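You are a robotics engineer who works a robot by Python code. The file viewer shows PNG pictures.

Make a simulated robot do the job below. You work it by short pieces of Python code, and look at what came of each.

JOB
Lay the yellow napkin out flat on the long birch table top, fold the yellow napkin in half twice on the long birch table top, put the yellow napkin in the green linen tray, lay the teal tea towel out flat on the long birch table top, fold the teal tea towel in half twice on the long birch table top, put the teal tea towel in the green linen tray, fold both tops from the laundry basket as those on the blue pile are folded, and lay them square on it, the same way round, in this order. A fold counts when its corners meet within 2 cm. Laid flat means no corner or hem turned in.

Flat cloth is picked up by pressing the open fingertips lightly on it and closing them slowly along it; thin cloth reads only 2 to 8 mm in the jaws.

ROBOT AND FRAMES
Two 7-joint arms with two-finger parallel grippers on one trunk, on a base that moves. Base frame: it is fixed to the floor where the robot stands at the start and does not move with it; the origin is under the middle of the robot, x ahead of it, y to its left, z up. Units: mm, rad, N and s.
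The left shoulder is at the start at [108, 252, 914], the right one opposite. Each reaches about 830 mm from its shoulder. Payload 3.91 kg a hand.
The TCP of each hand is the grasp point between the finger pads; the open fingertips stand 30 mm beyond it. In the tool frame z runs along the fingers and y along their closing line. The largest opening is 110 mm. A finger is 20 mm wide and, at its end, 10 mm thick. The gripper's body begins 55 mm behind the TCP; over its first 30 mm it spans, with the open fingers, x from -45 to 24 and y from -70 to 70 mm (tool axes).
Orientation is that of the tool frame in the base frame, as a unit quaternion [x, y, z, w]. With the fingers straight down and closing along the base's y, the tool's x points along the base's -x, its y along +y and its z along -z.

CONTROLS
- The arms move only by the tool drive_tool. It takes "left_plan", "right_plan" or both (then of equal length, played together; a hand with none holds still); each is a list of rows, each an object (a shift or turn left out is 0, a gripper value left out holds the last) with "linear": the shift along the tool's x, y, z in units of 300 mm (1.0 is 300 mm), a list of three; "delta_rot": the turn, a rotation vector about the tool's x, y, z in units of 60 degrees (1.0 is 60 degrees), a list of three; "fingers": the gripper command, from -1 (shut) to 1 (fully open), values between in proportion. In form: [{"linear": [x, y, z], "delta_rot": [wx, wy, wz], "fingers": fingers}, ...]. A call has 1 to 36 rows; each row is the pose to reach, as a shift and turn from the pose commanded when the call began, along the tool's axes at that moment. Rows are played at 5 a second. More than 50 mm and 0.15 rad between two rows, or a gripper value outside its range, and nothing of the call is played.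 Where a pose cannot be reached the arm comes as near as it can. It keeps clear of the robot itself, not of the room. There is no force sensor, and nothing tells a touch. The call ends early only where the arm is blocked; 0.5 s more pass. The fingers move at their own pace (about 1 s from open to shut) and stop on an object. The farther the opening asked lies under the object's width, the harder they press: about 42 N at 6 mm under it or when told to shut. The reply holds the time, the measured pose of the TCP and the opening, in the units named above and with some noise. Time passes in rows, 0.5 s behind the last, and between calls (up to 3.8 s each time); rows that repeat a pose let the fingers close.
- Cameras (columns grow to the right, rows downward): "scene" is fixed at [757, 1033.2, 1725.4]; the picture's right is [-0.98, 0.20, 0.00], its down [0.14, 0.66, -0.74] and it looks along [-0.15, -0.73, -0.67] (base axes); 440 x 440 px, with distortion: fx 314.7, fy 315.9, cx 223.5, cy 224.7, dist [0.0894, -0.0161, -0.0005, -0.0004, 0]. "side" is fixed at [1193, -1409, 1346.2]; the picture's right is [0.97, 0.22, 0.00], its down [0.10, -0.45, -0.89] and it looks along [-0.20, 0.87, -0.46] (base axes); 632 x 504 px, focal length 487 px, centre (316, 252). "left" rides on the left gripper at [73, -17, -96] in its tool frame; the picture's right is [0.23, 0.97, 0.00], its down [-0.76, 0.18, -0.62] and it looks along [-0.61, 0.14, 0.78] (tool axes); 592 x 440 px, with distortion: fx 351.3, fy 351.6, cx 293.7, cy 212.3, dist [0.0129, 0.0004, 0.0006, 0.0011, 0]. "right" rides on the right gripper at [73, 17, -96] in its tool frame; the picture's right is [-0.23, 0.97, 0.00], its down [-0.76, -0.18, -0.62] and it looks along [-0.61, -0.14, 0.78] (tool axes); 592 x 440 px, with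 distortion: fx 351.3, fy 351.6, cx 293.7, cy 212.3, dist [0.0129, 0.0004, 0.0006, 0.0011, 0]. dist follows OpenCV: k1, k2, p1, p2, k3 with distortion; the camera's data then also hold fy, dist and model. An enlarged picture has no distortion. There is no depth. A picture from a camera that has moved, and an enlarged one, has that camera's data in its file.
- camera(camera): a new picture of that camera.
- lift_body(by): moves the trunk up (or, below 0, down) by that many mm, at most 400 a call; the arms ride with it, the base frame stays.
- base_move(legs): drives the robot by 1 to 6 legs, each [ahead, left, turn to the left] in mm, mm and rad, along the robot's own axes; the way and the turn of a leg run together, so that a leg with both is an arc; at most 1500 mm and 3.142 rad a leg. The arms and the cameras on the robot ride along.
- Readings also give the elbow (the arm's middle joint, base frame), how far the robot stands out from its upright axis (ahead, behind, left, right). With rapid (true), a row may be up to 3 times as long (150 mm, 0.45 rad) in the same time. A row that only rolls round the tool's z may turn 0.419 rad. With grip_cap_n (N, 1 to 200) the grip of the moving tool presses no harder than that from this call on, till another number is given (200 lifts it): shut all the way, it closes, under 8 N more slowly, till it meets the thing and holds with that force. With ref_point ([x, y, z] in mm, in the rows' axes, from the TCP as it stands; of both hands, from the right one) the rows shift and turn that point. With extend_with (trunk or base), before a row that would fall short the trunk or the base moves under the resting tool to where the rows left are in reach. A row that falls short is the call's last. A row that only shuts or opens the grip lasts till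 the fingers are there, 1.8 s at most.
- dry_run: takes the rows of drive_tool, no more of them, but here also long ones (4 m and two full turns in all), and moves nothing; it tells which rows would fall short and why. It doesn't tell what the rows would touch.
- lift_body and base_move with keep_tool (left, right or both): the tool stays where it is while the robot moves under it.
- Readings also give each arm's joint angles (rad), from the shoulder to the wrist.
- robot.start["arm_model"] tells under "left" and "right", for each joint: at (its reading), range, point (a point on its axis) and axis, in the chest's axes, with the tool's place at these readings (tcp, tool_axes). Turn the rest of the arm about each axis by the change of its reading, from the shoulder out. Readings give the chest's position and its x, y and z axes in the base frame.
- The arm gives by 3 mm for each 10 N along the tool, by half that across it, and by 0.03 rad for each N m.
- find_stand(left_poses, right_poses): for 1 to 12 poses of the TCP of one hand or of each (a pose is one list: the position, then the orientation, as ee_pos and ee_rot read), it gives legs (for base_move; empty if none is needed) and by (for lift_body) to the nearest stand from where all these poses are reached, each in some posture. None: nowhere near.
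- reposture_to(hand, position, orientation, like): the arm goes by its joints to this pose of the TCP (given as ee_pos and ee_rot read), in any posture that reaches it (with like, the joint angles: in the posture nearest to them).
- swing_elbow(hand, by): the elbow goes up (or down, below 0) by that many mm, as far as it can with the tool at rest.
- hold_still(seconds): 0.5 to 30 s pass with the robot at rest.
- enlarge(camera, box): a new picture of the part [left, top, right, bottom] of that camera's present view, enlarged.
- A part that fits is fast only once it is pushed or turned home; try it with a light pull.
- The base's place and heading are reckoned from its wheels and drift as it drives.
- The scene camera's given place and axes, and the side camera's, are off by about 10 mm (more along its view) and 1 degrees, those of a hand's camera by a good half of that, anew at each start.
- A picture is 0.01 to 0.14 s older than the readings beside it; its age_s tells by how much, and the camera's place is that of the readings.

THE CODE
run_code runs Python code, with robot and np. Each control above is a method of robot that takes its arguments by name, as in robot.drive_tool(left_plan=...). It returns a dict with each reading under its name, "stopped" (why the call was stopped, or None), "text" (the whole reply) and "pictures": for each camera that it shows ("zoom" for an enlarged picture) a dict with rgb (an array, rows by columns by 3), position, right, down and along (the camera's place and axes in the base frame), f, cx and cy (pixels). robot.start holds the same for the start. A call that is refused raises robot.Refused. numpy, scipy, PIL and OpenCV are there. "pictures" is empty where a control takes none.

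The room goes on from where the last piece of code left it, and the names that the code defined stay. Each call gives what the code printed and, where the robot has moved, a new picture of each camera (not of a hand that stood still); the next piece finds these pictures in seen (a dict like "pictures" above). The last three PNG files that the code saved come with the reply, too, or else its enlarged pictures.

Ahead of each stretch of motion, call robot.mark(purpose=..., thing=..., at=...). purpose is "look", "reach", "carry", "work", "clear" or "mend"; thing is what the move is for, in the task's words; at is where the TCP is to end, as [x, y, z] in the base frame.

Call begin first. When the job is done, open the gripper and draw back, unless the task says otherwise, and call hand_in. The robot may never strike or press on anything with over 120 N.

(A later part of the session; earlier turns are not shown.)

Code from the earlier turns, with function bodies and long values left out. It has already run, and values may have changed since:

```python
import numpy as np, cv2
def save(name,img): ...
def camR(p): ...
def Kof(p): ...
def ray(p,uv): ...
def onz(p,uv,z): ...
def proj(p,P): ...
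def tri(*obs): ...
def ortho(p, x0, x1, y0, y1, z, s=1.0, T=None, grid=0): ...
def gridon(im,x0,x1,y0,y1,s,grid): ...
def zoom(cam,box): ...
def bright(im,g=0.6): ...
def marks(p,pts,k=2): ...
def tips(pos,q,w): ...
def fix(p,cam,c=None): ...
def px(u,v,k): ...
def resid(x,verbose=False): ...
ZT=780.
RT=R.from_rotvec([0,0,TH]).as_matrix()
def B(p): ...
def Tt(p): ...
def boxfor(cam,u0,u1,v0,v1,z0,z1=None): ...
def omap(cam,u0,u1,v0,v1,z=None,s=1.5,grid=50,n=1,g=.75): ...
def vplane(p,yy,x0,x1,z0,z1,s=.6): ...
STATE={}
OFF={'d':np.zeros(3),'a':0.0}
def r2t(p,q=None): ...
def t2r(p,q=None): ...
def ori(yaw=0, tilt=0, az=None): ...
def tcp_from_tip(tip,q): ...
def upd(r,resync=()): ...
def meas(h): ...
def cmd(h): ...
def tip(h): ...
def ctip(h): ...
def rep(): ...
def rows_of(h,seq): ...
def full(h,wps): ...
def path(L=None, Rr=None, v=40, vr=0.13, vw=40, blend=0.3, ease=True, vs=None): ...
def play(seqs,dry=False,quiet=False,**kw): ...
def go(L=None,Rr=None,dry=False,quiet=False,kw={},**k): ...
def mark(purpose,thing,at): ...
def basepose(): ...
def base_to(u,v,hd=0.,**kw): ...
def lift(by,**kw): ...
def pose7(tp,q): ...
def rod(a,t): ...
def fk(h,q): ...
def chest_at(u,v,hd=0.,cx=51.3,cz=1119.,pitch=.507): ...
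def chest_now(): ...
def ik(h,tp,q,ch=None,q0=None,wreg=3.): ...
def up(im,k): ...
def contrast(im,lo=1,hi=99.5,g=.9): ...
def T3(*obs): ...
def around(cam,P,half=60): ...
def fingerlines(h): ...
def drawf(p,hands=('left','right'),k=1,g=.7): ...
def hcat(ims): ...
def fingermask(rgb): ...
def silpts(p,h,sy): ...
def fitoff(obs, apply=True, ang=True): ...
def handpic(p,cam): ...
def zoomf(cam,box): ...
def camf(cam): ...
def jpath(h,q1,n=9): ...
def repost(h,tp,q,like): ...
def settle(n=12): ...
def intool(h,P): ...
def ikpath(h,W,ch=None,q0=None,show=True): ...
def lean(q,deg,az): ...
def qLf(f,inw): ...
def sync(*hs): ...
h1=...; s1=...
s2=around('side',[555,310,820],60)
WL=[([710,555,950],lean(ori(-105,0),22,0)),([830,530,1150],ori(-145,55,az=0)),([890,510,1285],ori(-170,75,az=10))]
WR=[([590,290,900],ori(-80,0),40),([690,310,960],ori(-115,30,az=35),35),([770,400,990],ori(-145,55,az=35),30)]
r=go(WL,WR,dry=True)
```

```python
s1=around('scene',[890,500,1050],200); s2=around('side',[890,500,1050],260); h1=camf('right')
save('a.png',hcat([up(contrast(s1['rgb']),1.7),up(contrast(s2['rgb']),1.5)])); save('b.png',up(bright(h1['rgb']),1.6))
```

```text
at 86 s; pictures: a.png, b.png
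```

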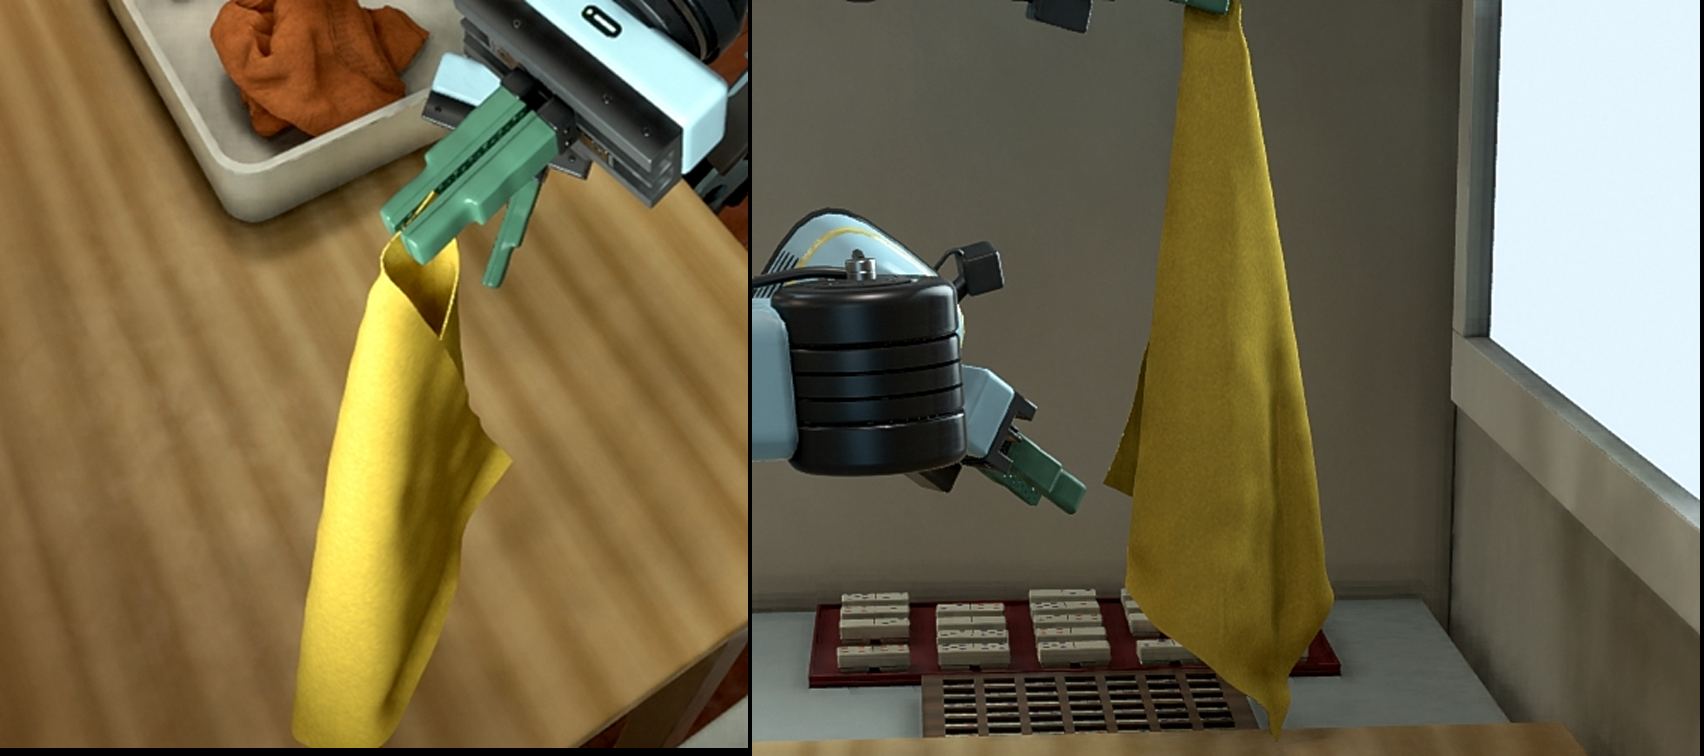

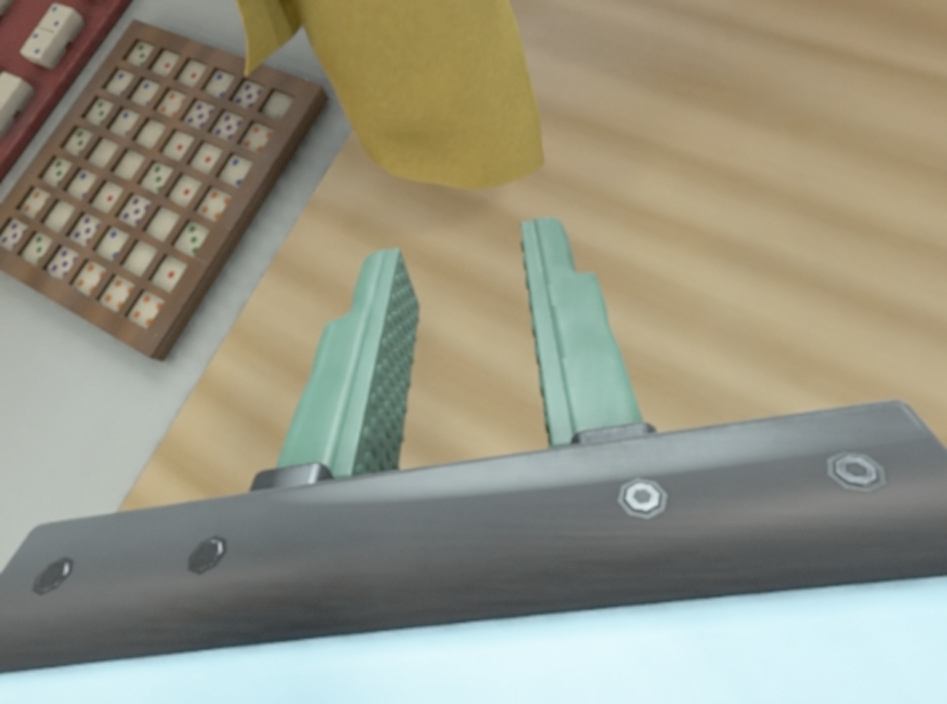

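```python
s1=around('scene',[850,510,1000],90); s2=around('side',[850,510,1000],110); h1=zoomf('right',[110,0,290,135])
save('a.png',hcat([up(contrast(s1['rgb']),1.3),up(contrast(s2['rgb']),1.1),up(contrast(h1['rgb']),1.2)]))
```

```text
at 86 s; pictures: a.png
```

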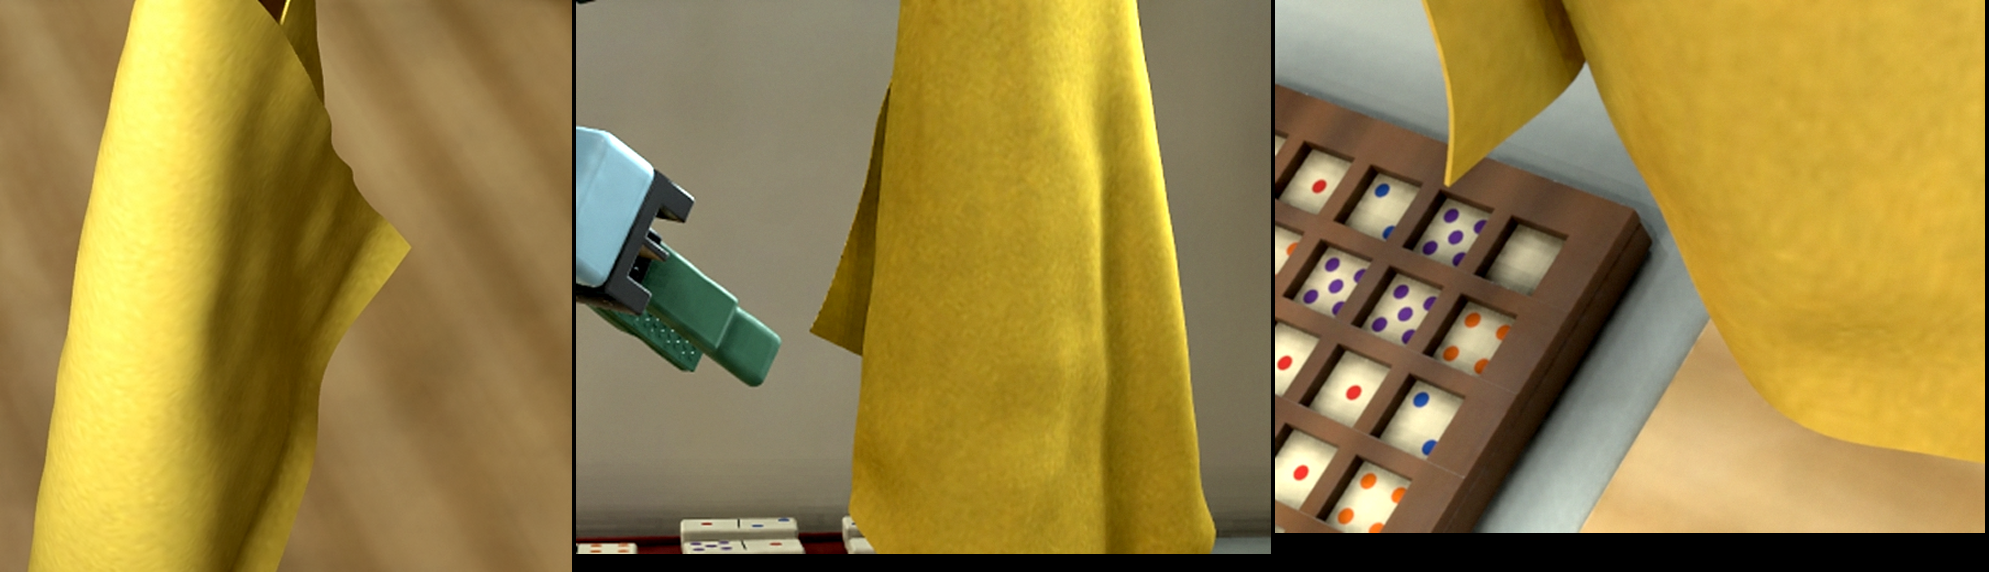

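```python
print('D',T3((s1,px(411,247,1.3)),(s2,px(810-576,331,1.1)),(h1,px(1448-1275,186,1.2))))
print('hemb',T3((s2,px(862-576,355,1.1)),(h1,px(1545-1275,110,1.2))),T3((s1,px(335,345,1.3)),(s2,px(862-576,355,1.1))))
print('hemup',T3((s1,px(352,175,1.3)),(s2,px(850-576,215,1.1))))
```

```text
D (array([804.1, 510.7, 980.2]), array([2.3, 0.3, 2.1]))
hemb (array([825.8, 510.5, 971.4]), array([1.1, 1.1])) (array([831.1, 521.9, 967.4]), array([5.6, 5.6]))
hemup (array([ 820.2,  498.6, 1025.9]), array([0.2, 0.2]))
at 86 s; pictures: none, as the robot has not moved
```

```python
sync('right')
qR=ori(-172,60,az=8)
W=[([765,485,1012],qR,30),([790,506,1003],qR,30),([828,511,986],qR,28)]
r=go(Rr=W,dry=True,vs=[35,25,16],blend=.15)
if 'every row' in r['text']:
    mark('mend','yellow napkin',[828,511,986]); go(Rr=W,vs=[35,25,16],blend=.15)
    s2=around('side',[830,510,995],60); h1=around('right',[820,510,990],45)
    save('a.png',hcat([drawf(s2,k=1.3),drawf(h1,k=1.4)]))
```

```text
dry 9 rows: every row is in reach
l tip [ 891.8  509.3 1284.9] err [ 1.7 -0.6 -0.2] 0.004 w 1.7 j [-0.17  2.55  1.18  1.84  0.99 -1.27 -1.63] el [ 520.  734. 1329.]
r tip [830.3 508.9 985.2] err [ 2.3 -1.8 -0.8] 0.012 w 28.5 j [ 2.15 -0.24 -1.68  1.45 -2.54  1.5   1.66] el [ 646.  179. 1127.]
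at 89 s; pictures: scene, right, side, a.png
```

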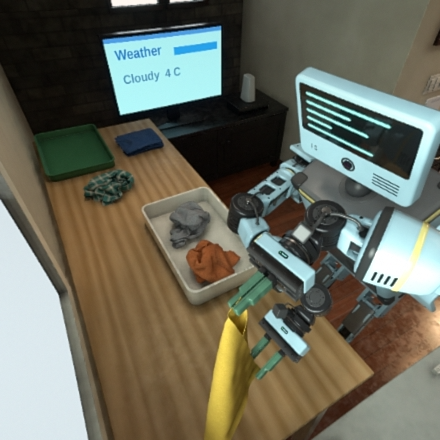

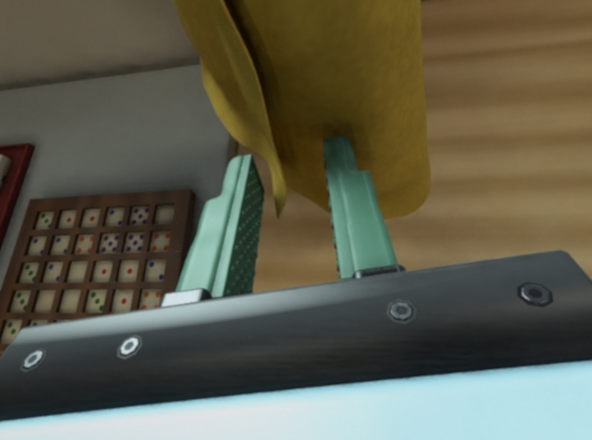

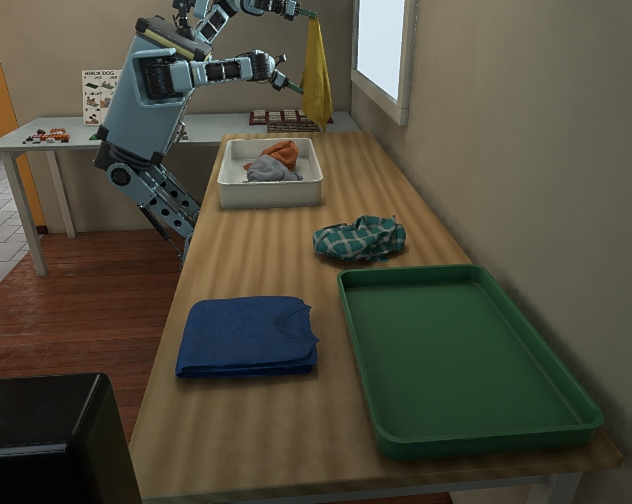

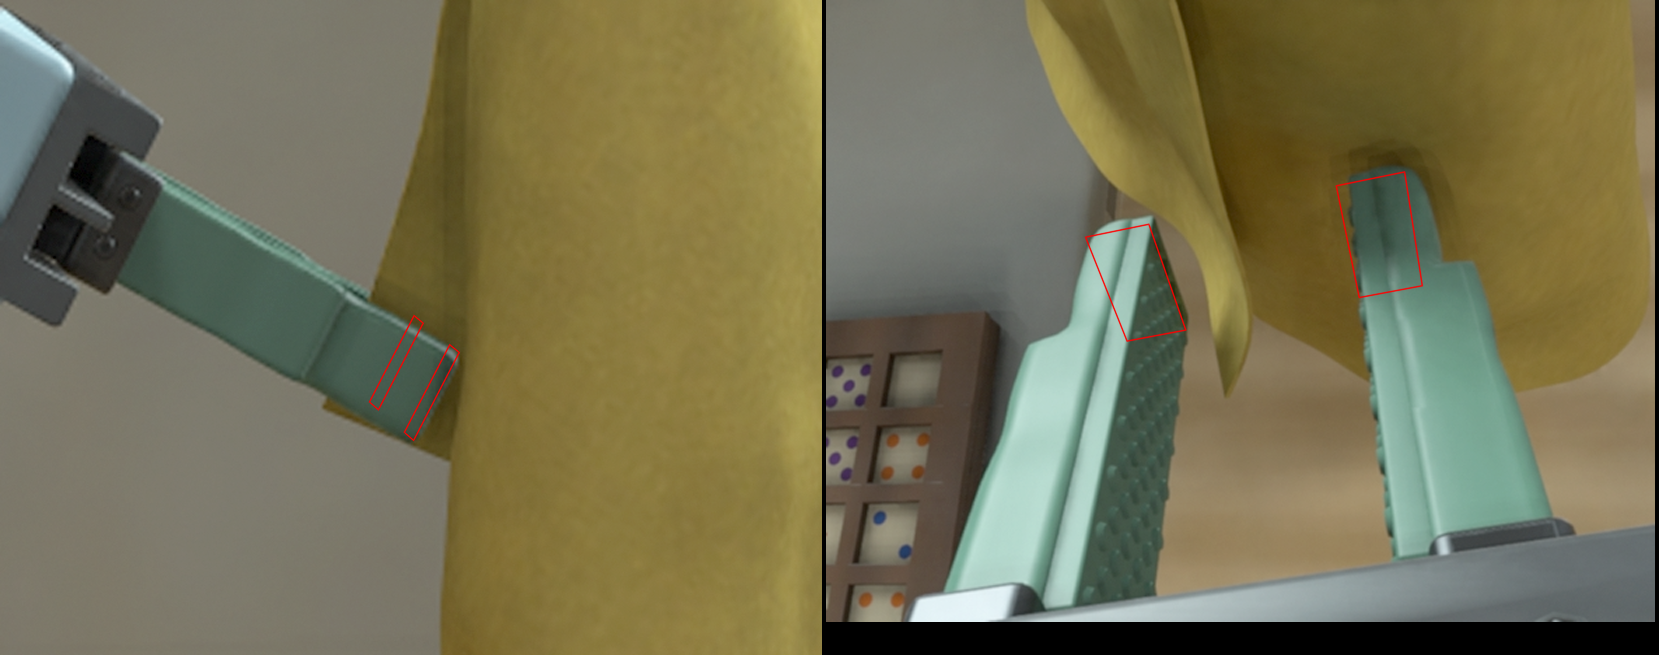

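```python
go(Rr=[(None,None,14),(None,None,0)],vw=14,ease=False)
qL2=lean(ori(40,38,az=-50),22,0)
WL=[([900,530,1230],lean(ori(-110),52,0)),([915,555,1180],lean(ori(-30),45,-10)),([960,568,1150],qL2)]
WR=[([790,440,1000],ori(-160,50,az=15)),([820,330,1060],ori(-120,42,az=10)),([960,272,1150],ori(-90,45,az=0))]
sq=path(WL,WR); print([round(np.linalg.norm(a[0]-b[0])) for a,b in zip(sq['left'],sq['right'])])
r=go(WL,WR,dry=True)
if 'every row' in r['text'] and STATE['right_grip_width']>1:
    mark('work','yellow napkin',[960,272,1150]); go(WL,WR)
```

```text
l tip [ 891.8  509.4 1284.9] err [ 1.8 -0.5 -0.2] 0.003 w 1.7 j [-0.17  2.55  1.18  1.84  0.99 -1.27 -1.63] el [ 520.  734. 1329.]
r tip [830.3 509.2 985.6] err [ 2.3 -1.5 -0.4] 0.010 w 1.9 j [ 2.15 -0.24 -1.68  1.45 -2.54  1.5   1.66] el [ 645.  177. 1131.]
[302, 297, 291, 287, 282, 279, 276, 273, 271, 269, 266, 262, 259, 258, 257, 257, 258, 260, 263, 266, 269, 270, 269, 269, 269, 271, 273, 277, 281, 286, 293, 296]
dry 32 rows: every row is in reach
l tip [ 960.6  568.5 1150.1] err [0.6 0.5 0.1] 0.002 w 1.7 j [-0.7   2.28  1.54  1.42  1.81 -0.89  1.16] el [ 554.  807. 1191.]
r tip [ 958.8  271.6 1150. ] err [-1.3 -0.1 -0.1] 0.010 w 1.8 j [ 2.54  0.23 -1.67  1.27 -1.84  1.32 -0.48] el [ 629.   21. 1253.]
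at 98 s; pictures: scene, right, left, side
```

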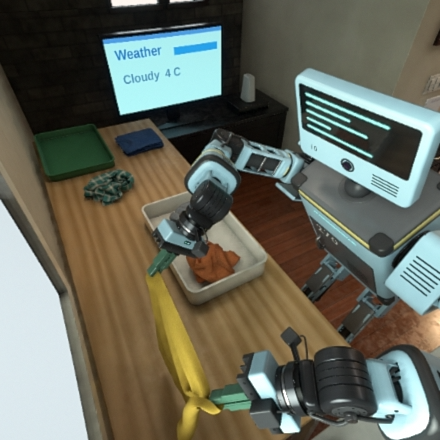

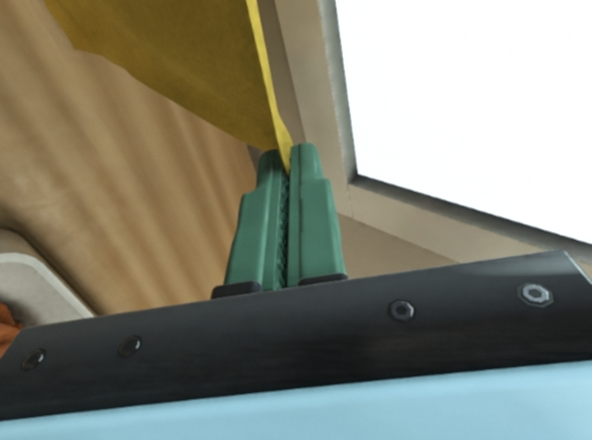

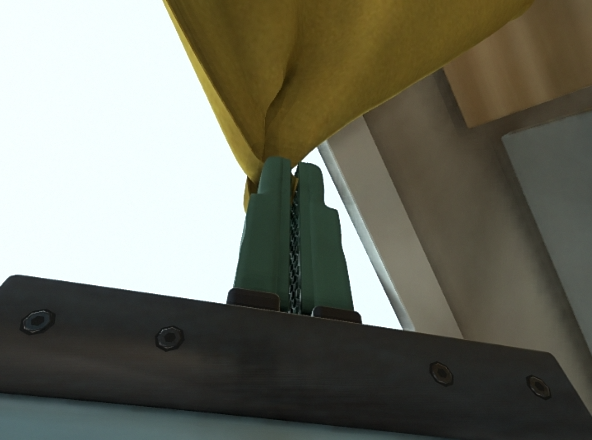

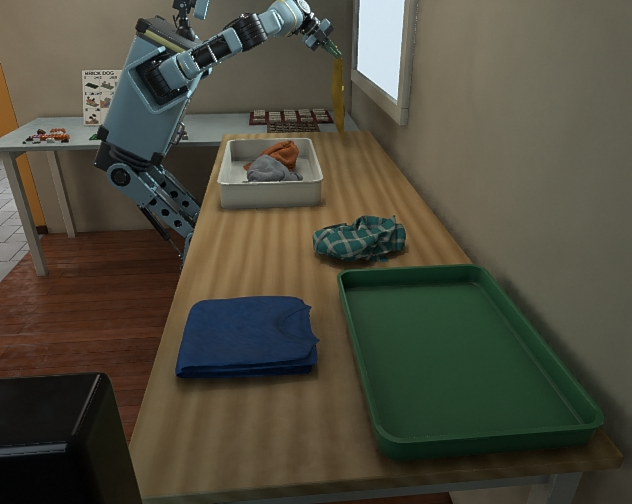

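```python
s1=around('scene',[950,400,1000],240); s2=around('side',[950,400,980],220); h1=camf('right')
save('a.png',hcat([up(contrast(s1['rgb']),1.6),up(contrast(s2['rgb']),1.4)]))
```

```text
at 100 s; pictures: a.png
```

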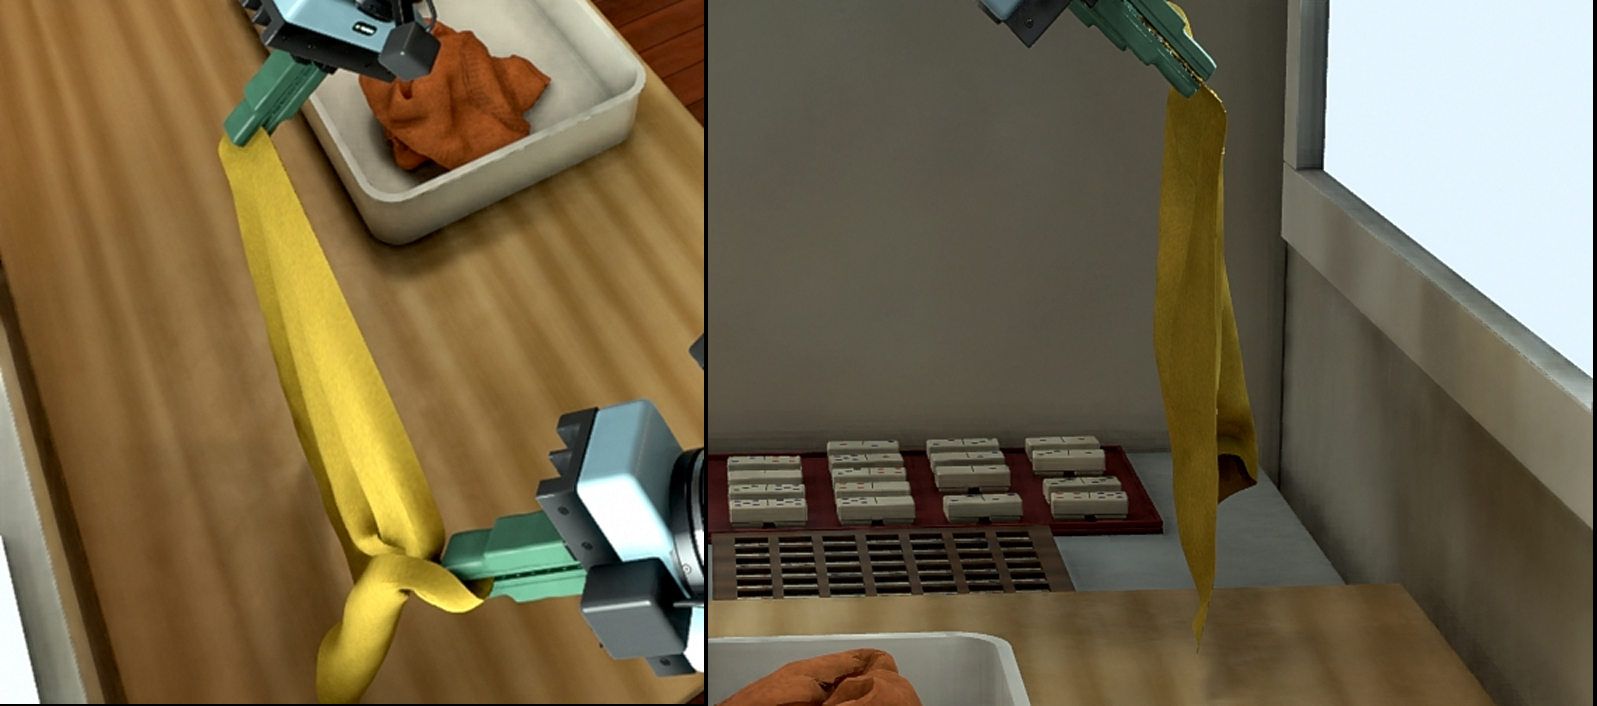

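```python
qL3=lean(ori(0,62,az=-90),18,180)
WL=[([890,566,1140],qL3)]; WR=[([890,270,1140],ori(-90,35,az=0))]
ikpath('left',WL)
r=go(WL,WR,dry=True)
if 'every row' in r['text']: go(WL,WR)
```

```text
l [ 890.  566. 1140.] [-0.84  2.52  1.57  0.67  2.72 -1.74  0.5 ] 8.3 [ 610.  745. 1170.]
dry 9 rows: every row is in reach
l tip [ 893.7  567.5 1139.4] err [ 2.4  1.5 -0.1] 0.049 w 1.7 j [-0.87  2.56  1.67  0.59  2.61 -1.78  0.5 ] el [ 616.  734. 1169.]
r tip [ 890.9  269.6 1139. ] err [ 0.8 -0.1 -1.1] 0.012 w 1.8 j [ 2.56  0.29 -1.62  1.43 -1.69  1.48 -0.41] el [ 624.    5. 1260.]
at 103 s; pictures: scene, right, left, side
```

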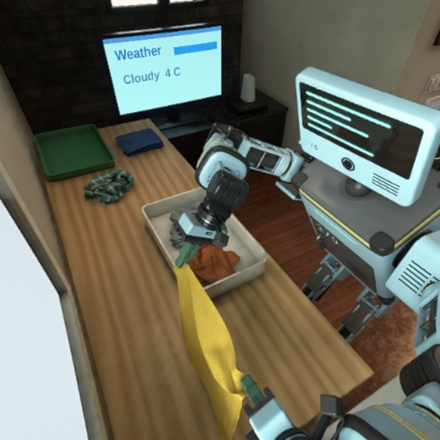

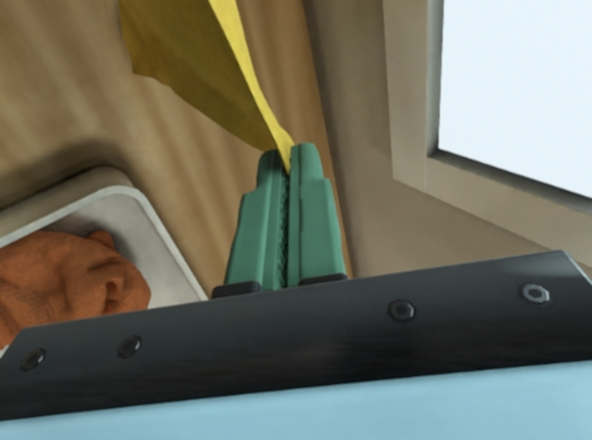

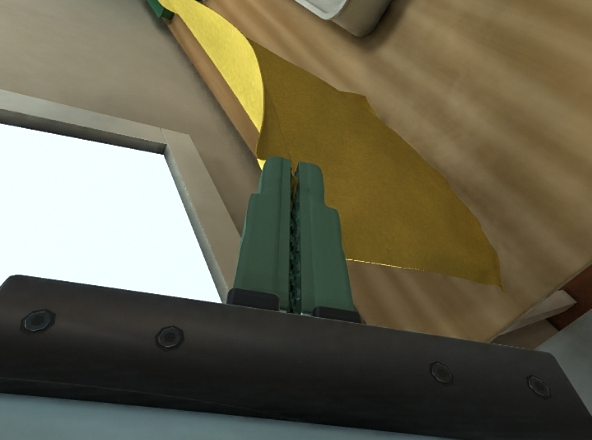

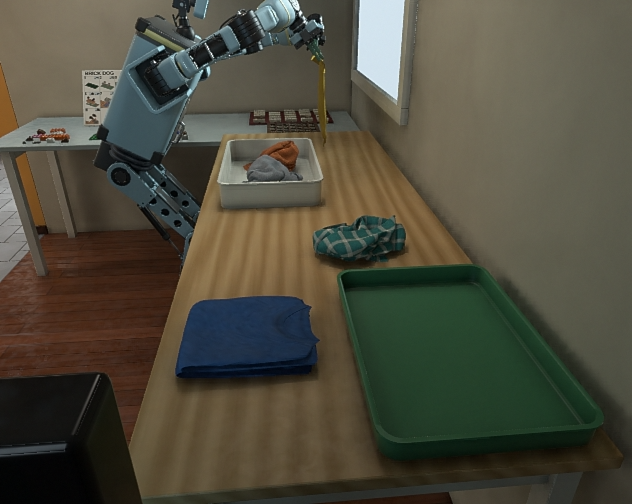

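```python
s1=around('scene',[900,450,1000],200); s2=around('side',[900,400,980],220); h1=camf('right')
save('a.png',hcat([up(contrast(s1['rgb']),1.6),up(contrast(s2['rgb']),1.4)]))
```

```text
at 105 s; pictures: a.png
```

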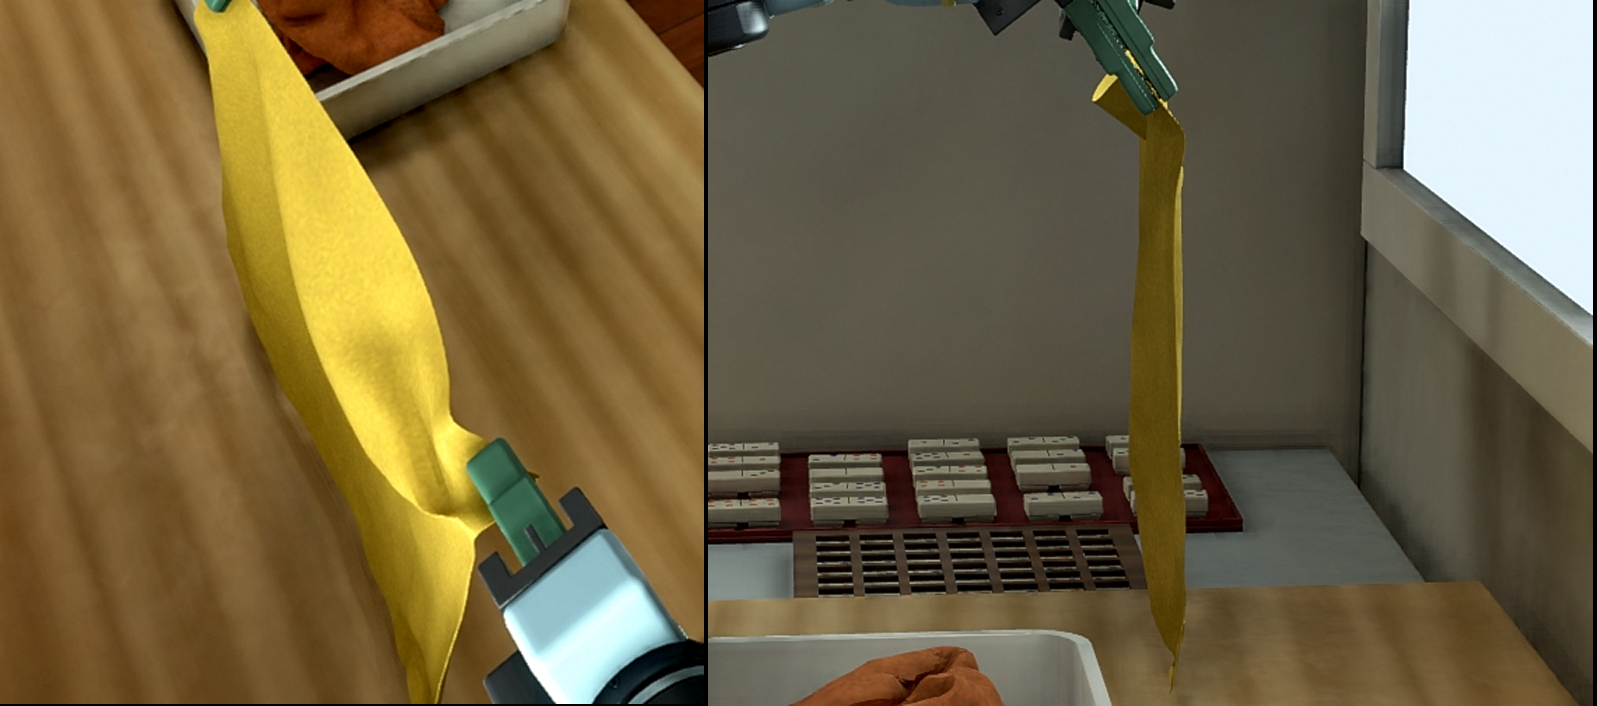

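```python
sync('left','right')
def onv(p,uv,v):
    r=Tt(ray(p,uv)[0]); o=Tt(p['position']); return (o+r*(v-o[1])/r[1]).round(1)
def onu(p,uv,u):
    r=Tt(ray(p,uv)[0]); o=Tt(p['position']); return (o+r*(u-o[0])/r[0]).round(1)
l1=camf('left')
print(onv(s2,px(1172-708,692,1.4),260), onu(l1,(500,287),893),onu(l1,(365,95),893),onu(l1,(430,160),893))
WL=[([860,570,1112],lean(ori(0,60,az=-90),12,180)),([800,571,1080],lean(ori(0,58,az=-90),8,180)),([680,571,945],ori(0,55,az=-90)),([585,571,835],ori(5,52,az=-85)),([550,571,803],ori(5,52,az=-85))]
WR=[([860,268,1112],ori(-90,33,az=0)),([800,267,1080],ori(-90,30,az=0)),([680,267,945],ori(-90,25,az=0)),([585,267,832],ori(-90,18,az=0)),([553,267,794],ori(-90,15,az=0))]
ikpath('left',WL); ikpath('right',WR)
r=go(WL,WR,dry=True)
```

```text
[899.1 260.  803.9] [ 893.   635.1 1040.8] [893.  304.6 844.3] [893.  483.8 903.7]
l [ 860.  570. 1112.] [-0.91  2.36  1.67  0.97  2.6  -1.62  0.47] 0.0 [ 583.  787. 1151.]
l [ 800.  571. 1080.] [-0.94  2.12  1.66  1.4   2.57 -1.43  0.49] 0.0 [ 526.  843. 1135.]
l [680. 571. 945.] [-1.1   1.73  1.5   2.01  2.43 -1.03  0.28] 0.0 [ 410.  898. 1103.]
l [585. 571. 835.] [-1.1   1.53  1.1   2.27  2.22 -0.71  0.18] 0.0 [ 340.  908. 1095.]
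l [550. 571. 803.] [-1.1   1.48  0.95  2.3   2.18 -0.63  0.08] 0.0 [ 323.  908. 1091.]
r [ 860.  268. 1112.] [ 2.55  0.34 -1.62  1.59 -1.67  1.48 -0.32] 0.0 [ 620.  -13. 1254.]
r [ 800.  267. 1080.] [ 2.55  0.4  -1.63  1.82 -1.64  1.51 -0.15] 0.0 [ 615.  -32. 1251.]
r [680. 267. 945.] [ 2.41  0.4  -1.75  2.27 -1.78  1.46  0.32] 0.0 [ 633.  -31. 1209.]
r [585. 267. 832.] [ 2.21  0.26 -1.94  2.43 -2.    1.44  0.66] 0.0 [ 658.   12. 1142.]
r [553. 267. 794.] [ 2.12  0.21 -2.02  2.44 -2.09  1.43  0.75] 0.0 [ 662.   29. 1111.]
dry 14 rows: every row is in reach
at 105 s; pictures: scene, side
```

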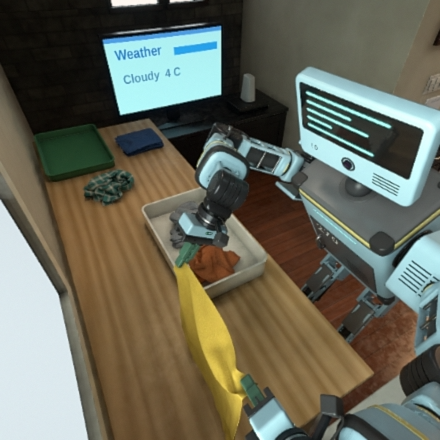

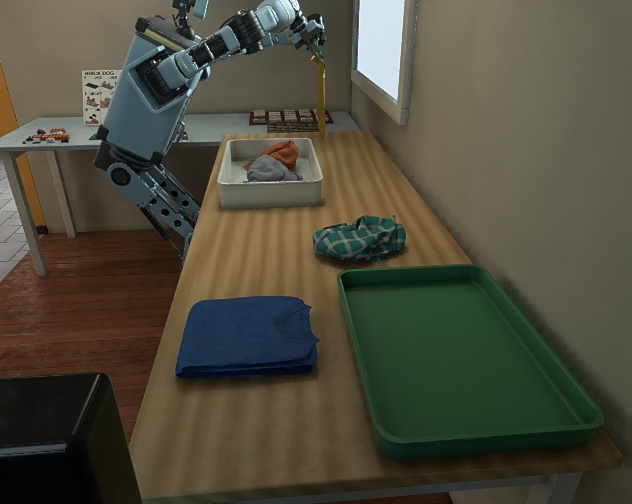

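```python
WL=[([878,570,1116],lean(ori(0,60,az=-90),12,180)),([815,572,1088],lean(ori(0,58,az=-90),8,180)),([690,572,952],ori(0,55,az=-90)),([585,572,835],ori(5,52,az=-85)),([543,572,803],ori(5,52,az=-85))]
WR=[([878,268,1116],ori(-90,33,az=0)),([815,266,1088],ori(-90,30,az=0)),([690,266,952],ori(-90,25,az=0)),([588,266,832],ori(-90,18,az=0)),([548,266,795],ori(-90,15,az=0))]
r=go(WL,WR,dry=True,v=28,blend=.2)
if 'every row' in r['text']:
    mark('work','yellow napkin',[548,266,795]); go(WL,WR,v=28,blend=.2)
    save('a.png',omap('scene',470,950,170,640,s=1.8))
```

```text
dry 19 rows: every row is in reach
l tip [541.4 571.3 803.7] err [-1.5 -0.8  0.8] 0.006 w 1.7 j [-0.85  1.42  0.73  2.33  2.1  -0.69  0.14] el [ 304.  906. 1081.]
r tip [547.6 267.4 797.8] err [-0.3  1.4  2.8] 0.005 w 1.8 j [ 2.09  0.22 -1.98  2.46 -2.09  1.49  0.74] el [ 665.   22. 1099.]
at 110 s; pictures: scene, right, left, side, a.png
```

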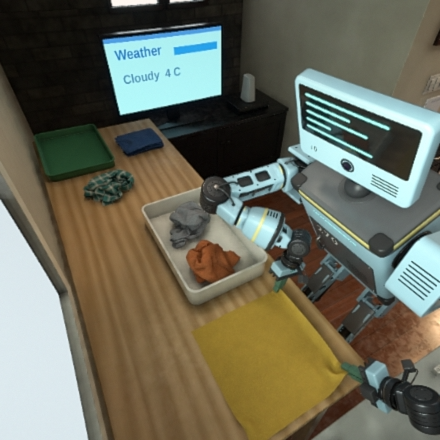

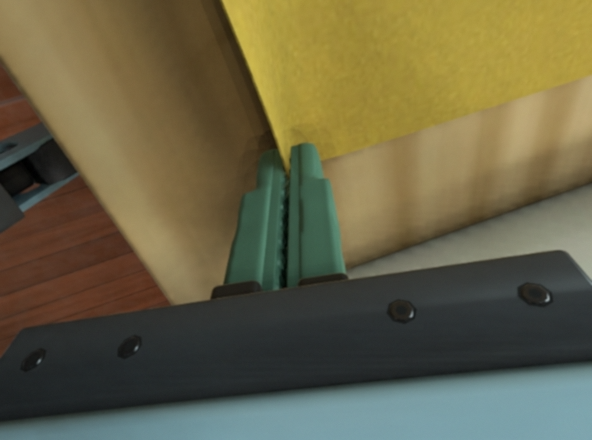

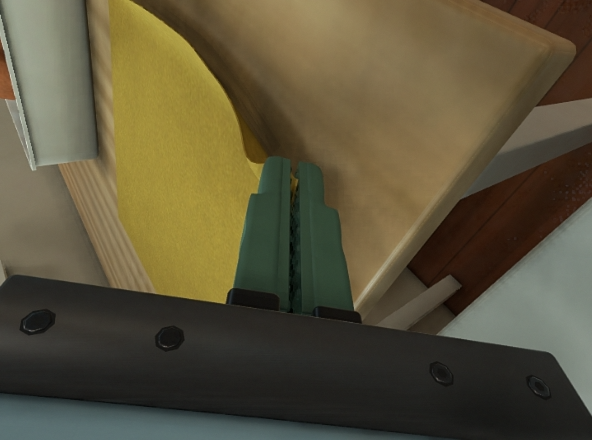

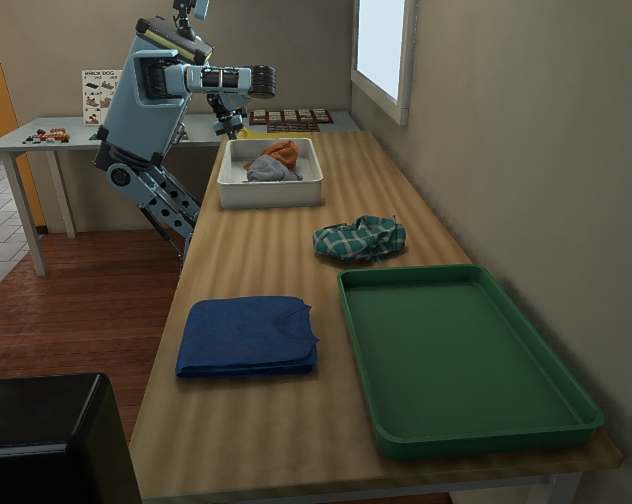

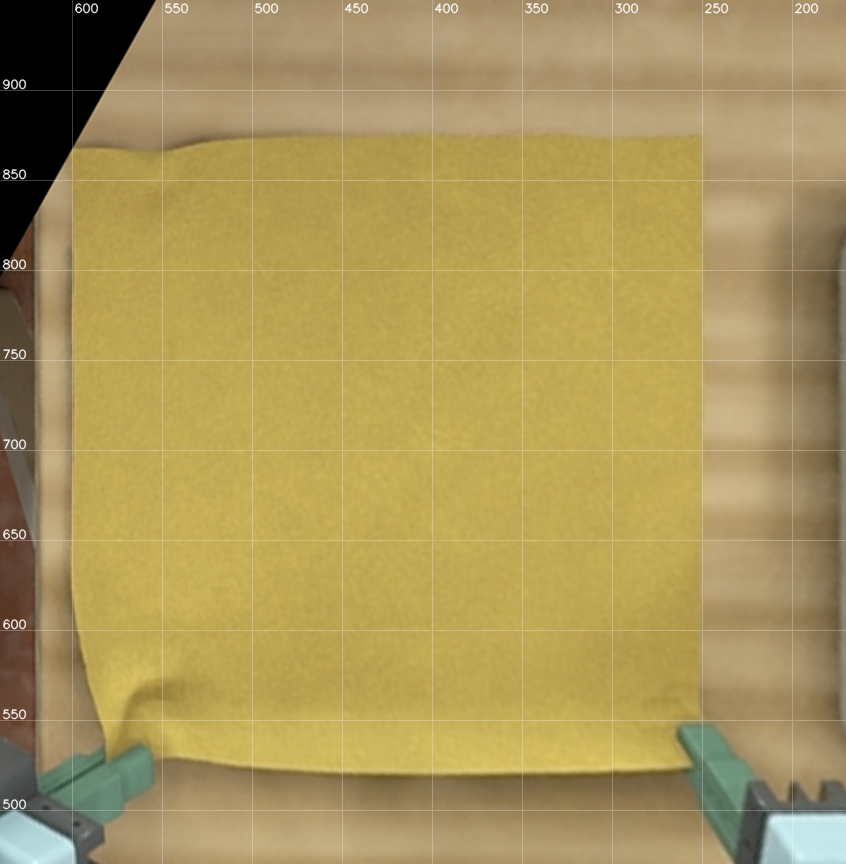

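```python
qL=cmd('left')[1]; qR=cmd('right')[1]
mark('clear','yellow napkin',[530,266,835])
go(L=[([540,580,803],qL,20),([535,612,815],qL,24),([535,615,850],ori(5,35,az=-85),30)],Rr=[([545,264,795],qR,20),([528,262,805],qR,26),([535,264,840],ori(-90,3,az=0),32)],v=25,vw=12,blend=.15)
save('a.png',omap('scene',470,950,170,640,s=1.6))
l1=camf('left'); save('b.png',gridon(bright(ortho(l1,470,950,170,640,ZT+1,1.6,T=RT)),470,950,170,640,1.6,50))
```

```text
l tip [534.6 613.7 849.9] err [-0.5 -1.4 -0.1] 0.004 w 29.8 j [-0.84  1.28  1.08  2.48  1.81 -1.07  0.57] el [ 262.  898. 1076.]
r tip [533.3 264.2 843.5] err [-1.5  0.2  3.5] 0.005 w 31.8 j [ 2.15  0.33 -1.8   2.44 -1.73  1.41  0.56] el [ 655.   -9. 1125.]
at 112 s; pictures: scene, right, left, side, a.png, b.png
```

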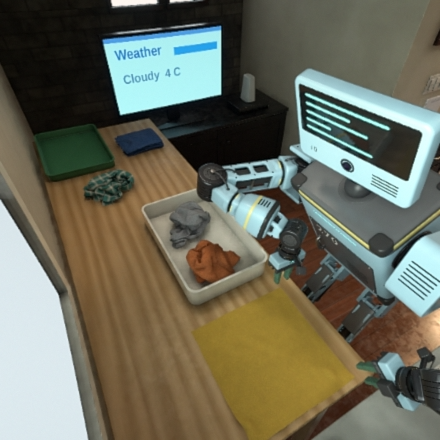

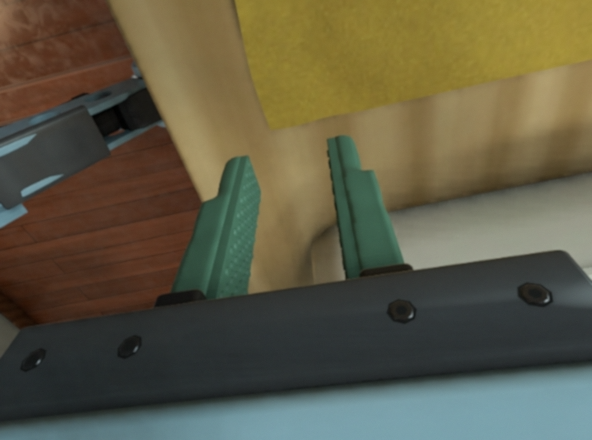

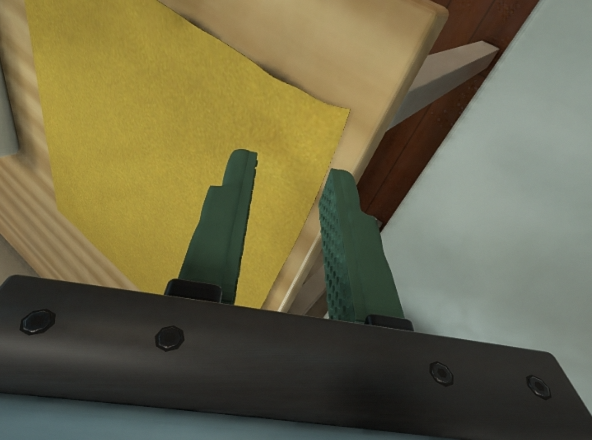

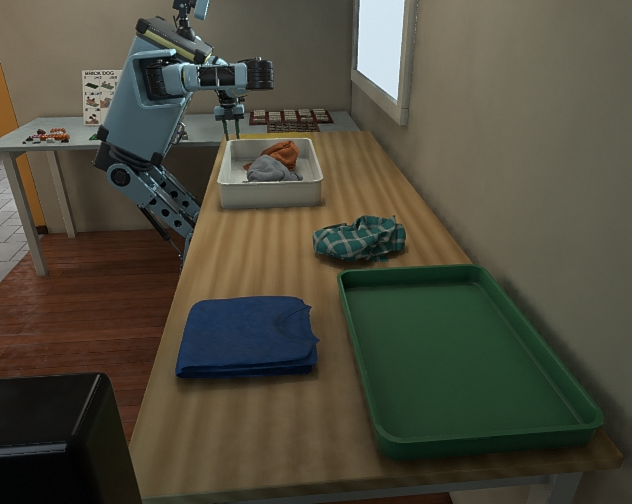

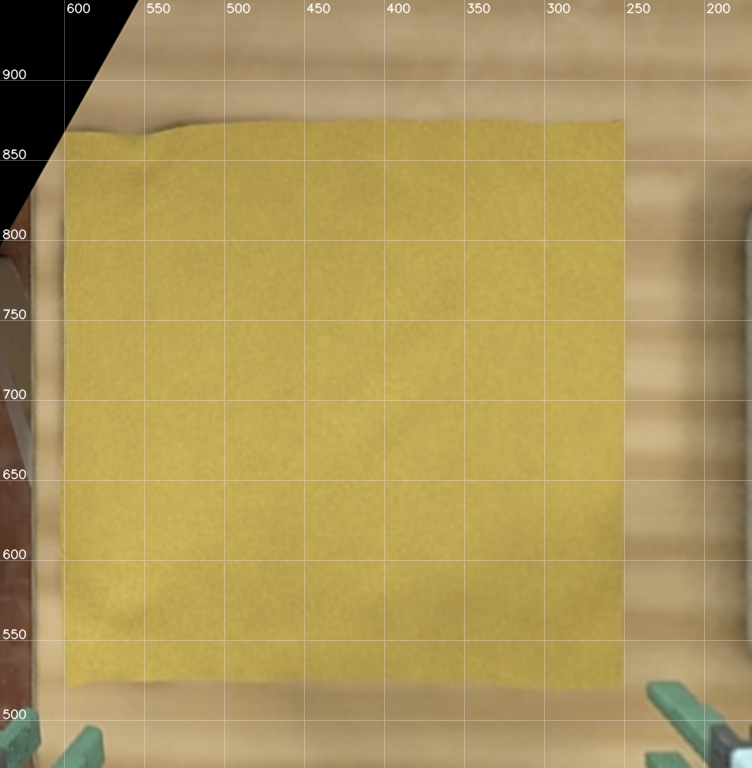

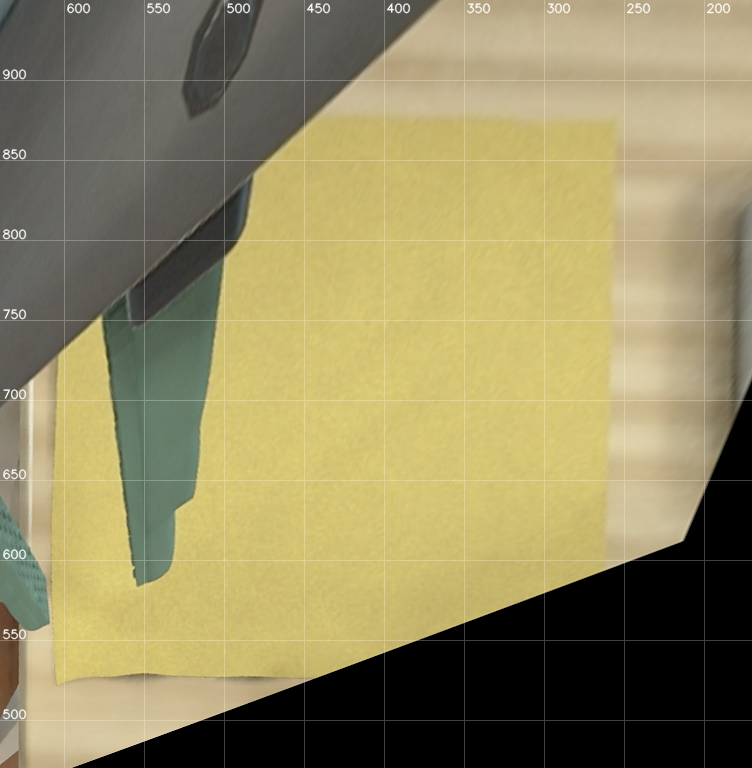

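```python
a=zoomf('scene',[215,380,275,440]); b=around('side',[860,560,785],45)
zr=around('scene',tip('right'),70); zl=around('scene',tip('left'),70); zs_=around('side',tip('right'),70)
fitoff([(zr,'right',(-1,1)),(zl,'left',(-1,1)),(zs_,'right',(-1,1))],apply=False)
save('a.png',hcat([up(contrast(a['rgb']),1.4),up(contrast(b['rgb']),1.2)])); save('b.png',hcat([drawf(zr,k=1.2),drawf(zl,k=1.2),drawf(zs_,k=1)]))
```

```text
drift du,dv,dz,da*400 [ 0.8 -4.1  2.1  3.5] med res 0.67
at 112 s; pictures: a.png, b.png
```

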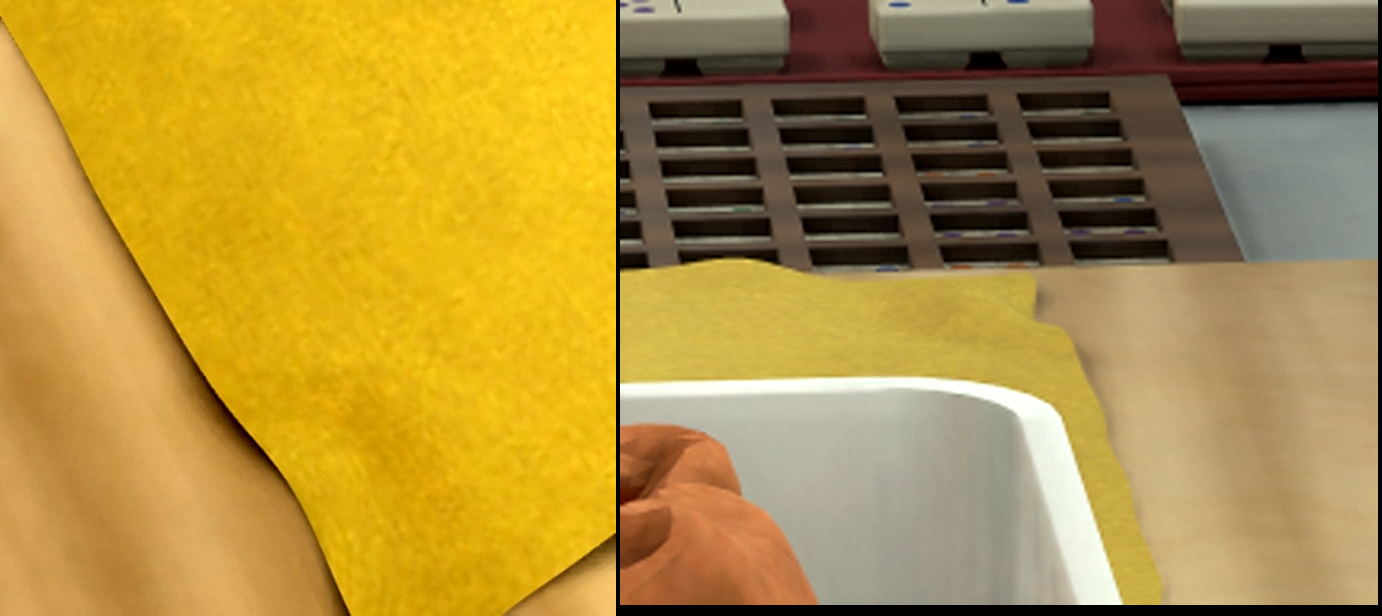

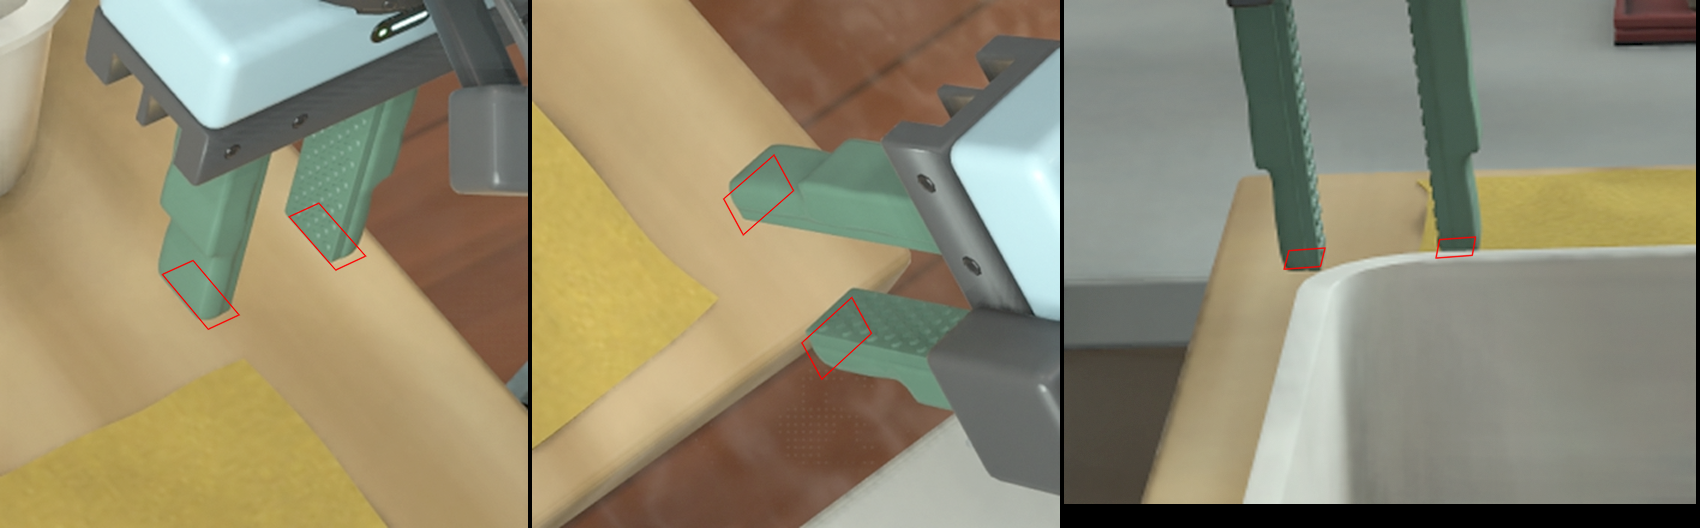

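```python
OFF['d']=OFF['d']+B([0,-3,0]); rep()
for q0 in ([1.0,1.2,-.8,2.4,1.5,-1.3,-.3],[1.6,1.2,-1.4,2.4,1.5,-1.3,-.3]):
    q1,e,el=ik('left',[545,585,855],ori(-90,-8,az=0),q0=q0); print(q1.round(2),round(e,1),el.round()); jpath('left',q1,7)
```

```text
l tip [534.6 610.7 849.9] err [-0.5 -1.4 -0.1] 0.004 w 29.8 j [-0.84  1.28  1.08  2.48  1.81 -1.07  0.57] el [ 262.  895. 1076.]
r tip [533.3 261.2 843.5] err [-1.5  0.2  3.5] 0.005 w 31.8 j [ 2.15  0.33 -1.8   2.44 -1.73  1.41  0.56] el [ 655.  -12. 1125.]
[ 1.21  1.05 -0.74  2.46  1.53 -1.95 -0.31] 14.8 [462. 850. 981.]
   [533. 612. 851.] [ 0.05 -0.57 -0.82] [ 261.  897. 1078.]
   [524. 606. 843.] [-0.01 -0.56 -0.83] [ 264.  892. 1042.]
   [520. 594. 838.] [-0.08 -0.54 -0.84] [ 282.  886. 1006.]
   [520. 581. 834.] [-0.16 -0.49 -0.86] [314. 878. 977.]
   [525. 572. 835.] [-0.21 -0.39 -0.9 ] [359. 869. 961.]
   [536. 572. 841.] [-0.23 -0.23 -0.95] [411. 860. 961.]
   [554. 586. 854.] [-0.19 -0.   -0.98] [462. 850. 981.]
[ 1.72  1.19 -1.32  2.46  1.6  -1.67 -0.3 ] 14.8 [ 472.  869. 1060.]
   [533. 612. 851.] [ 0.05 -0.57 -0.82] [ 261.  897. 1078.]
   [530. 590. 846.] [-0.  -0.6 -0.8] [ 275.  893. 1039.]
   [530. 565. 844.] [-0.08 -0.6  -0.8 ] [ 306.  889. 1007.]
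   [530. 546. 843.] [-0.16 -0.55 -0.82] [348. 883. 991.]
   [533. 540. 843.] [-0.22 -0.43 -0.88] [396. 878. 995.]
   [540. 553. 845.] [-0.23 -0.24 -0.94] [ 440.  873. 1018.]
   [554. 586. 854.] [-0.19 -0.   -0.98] [ 472.  869. 1060.]
at 112 s; pictures: none, as the robot has not moved
```

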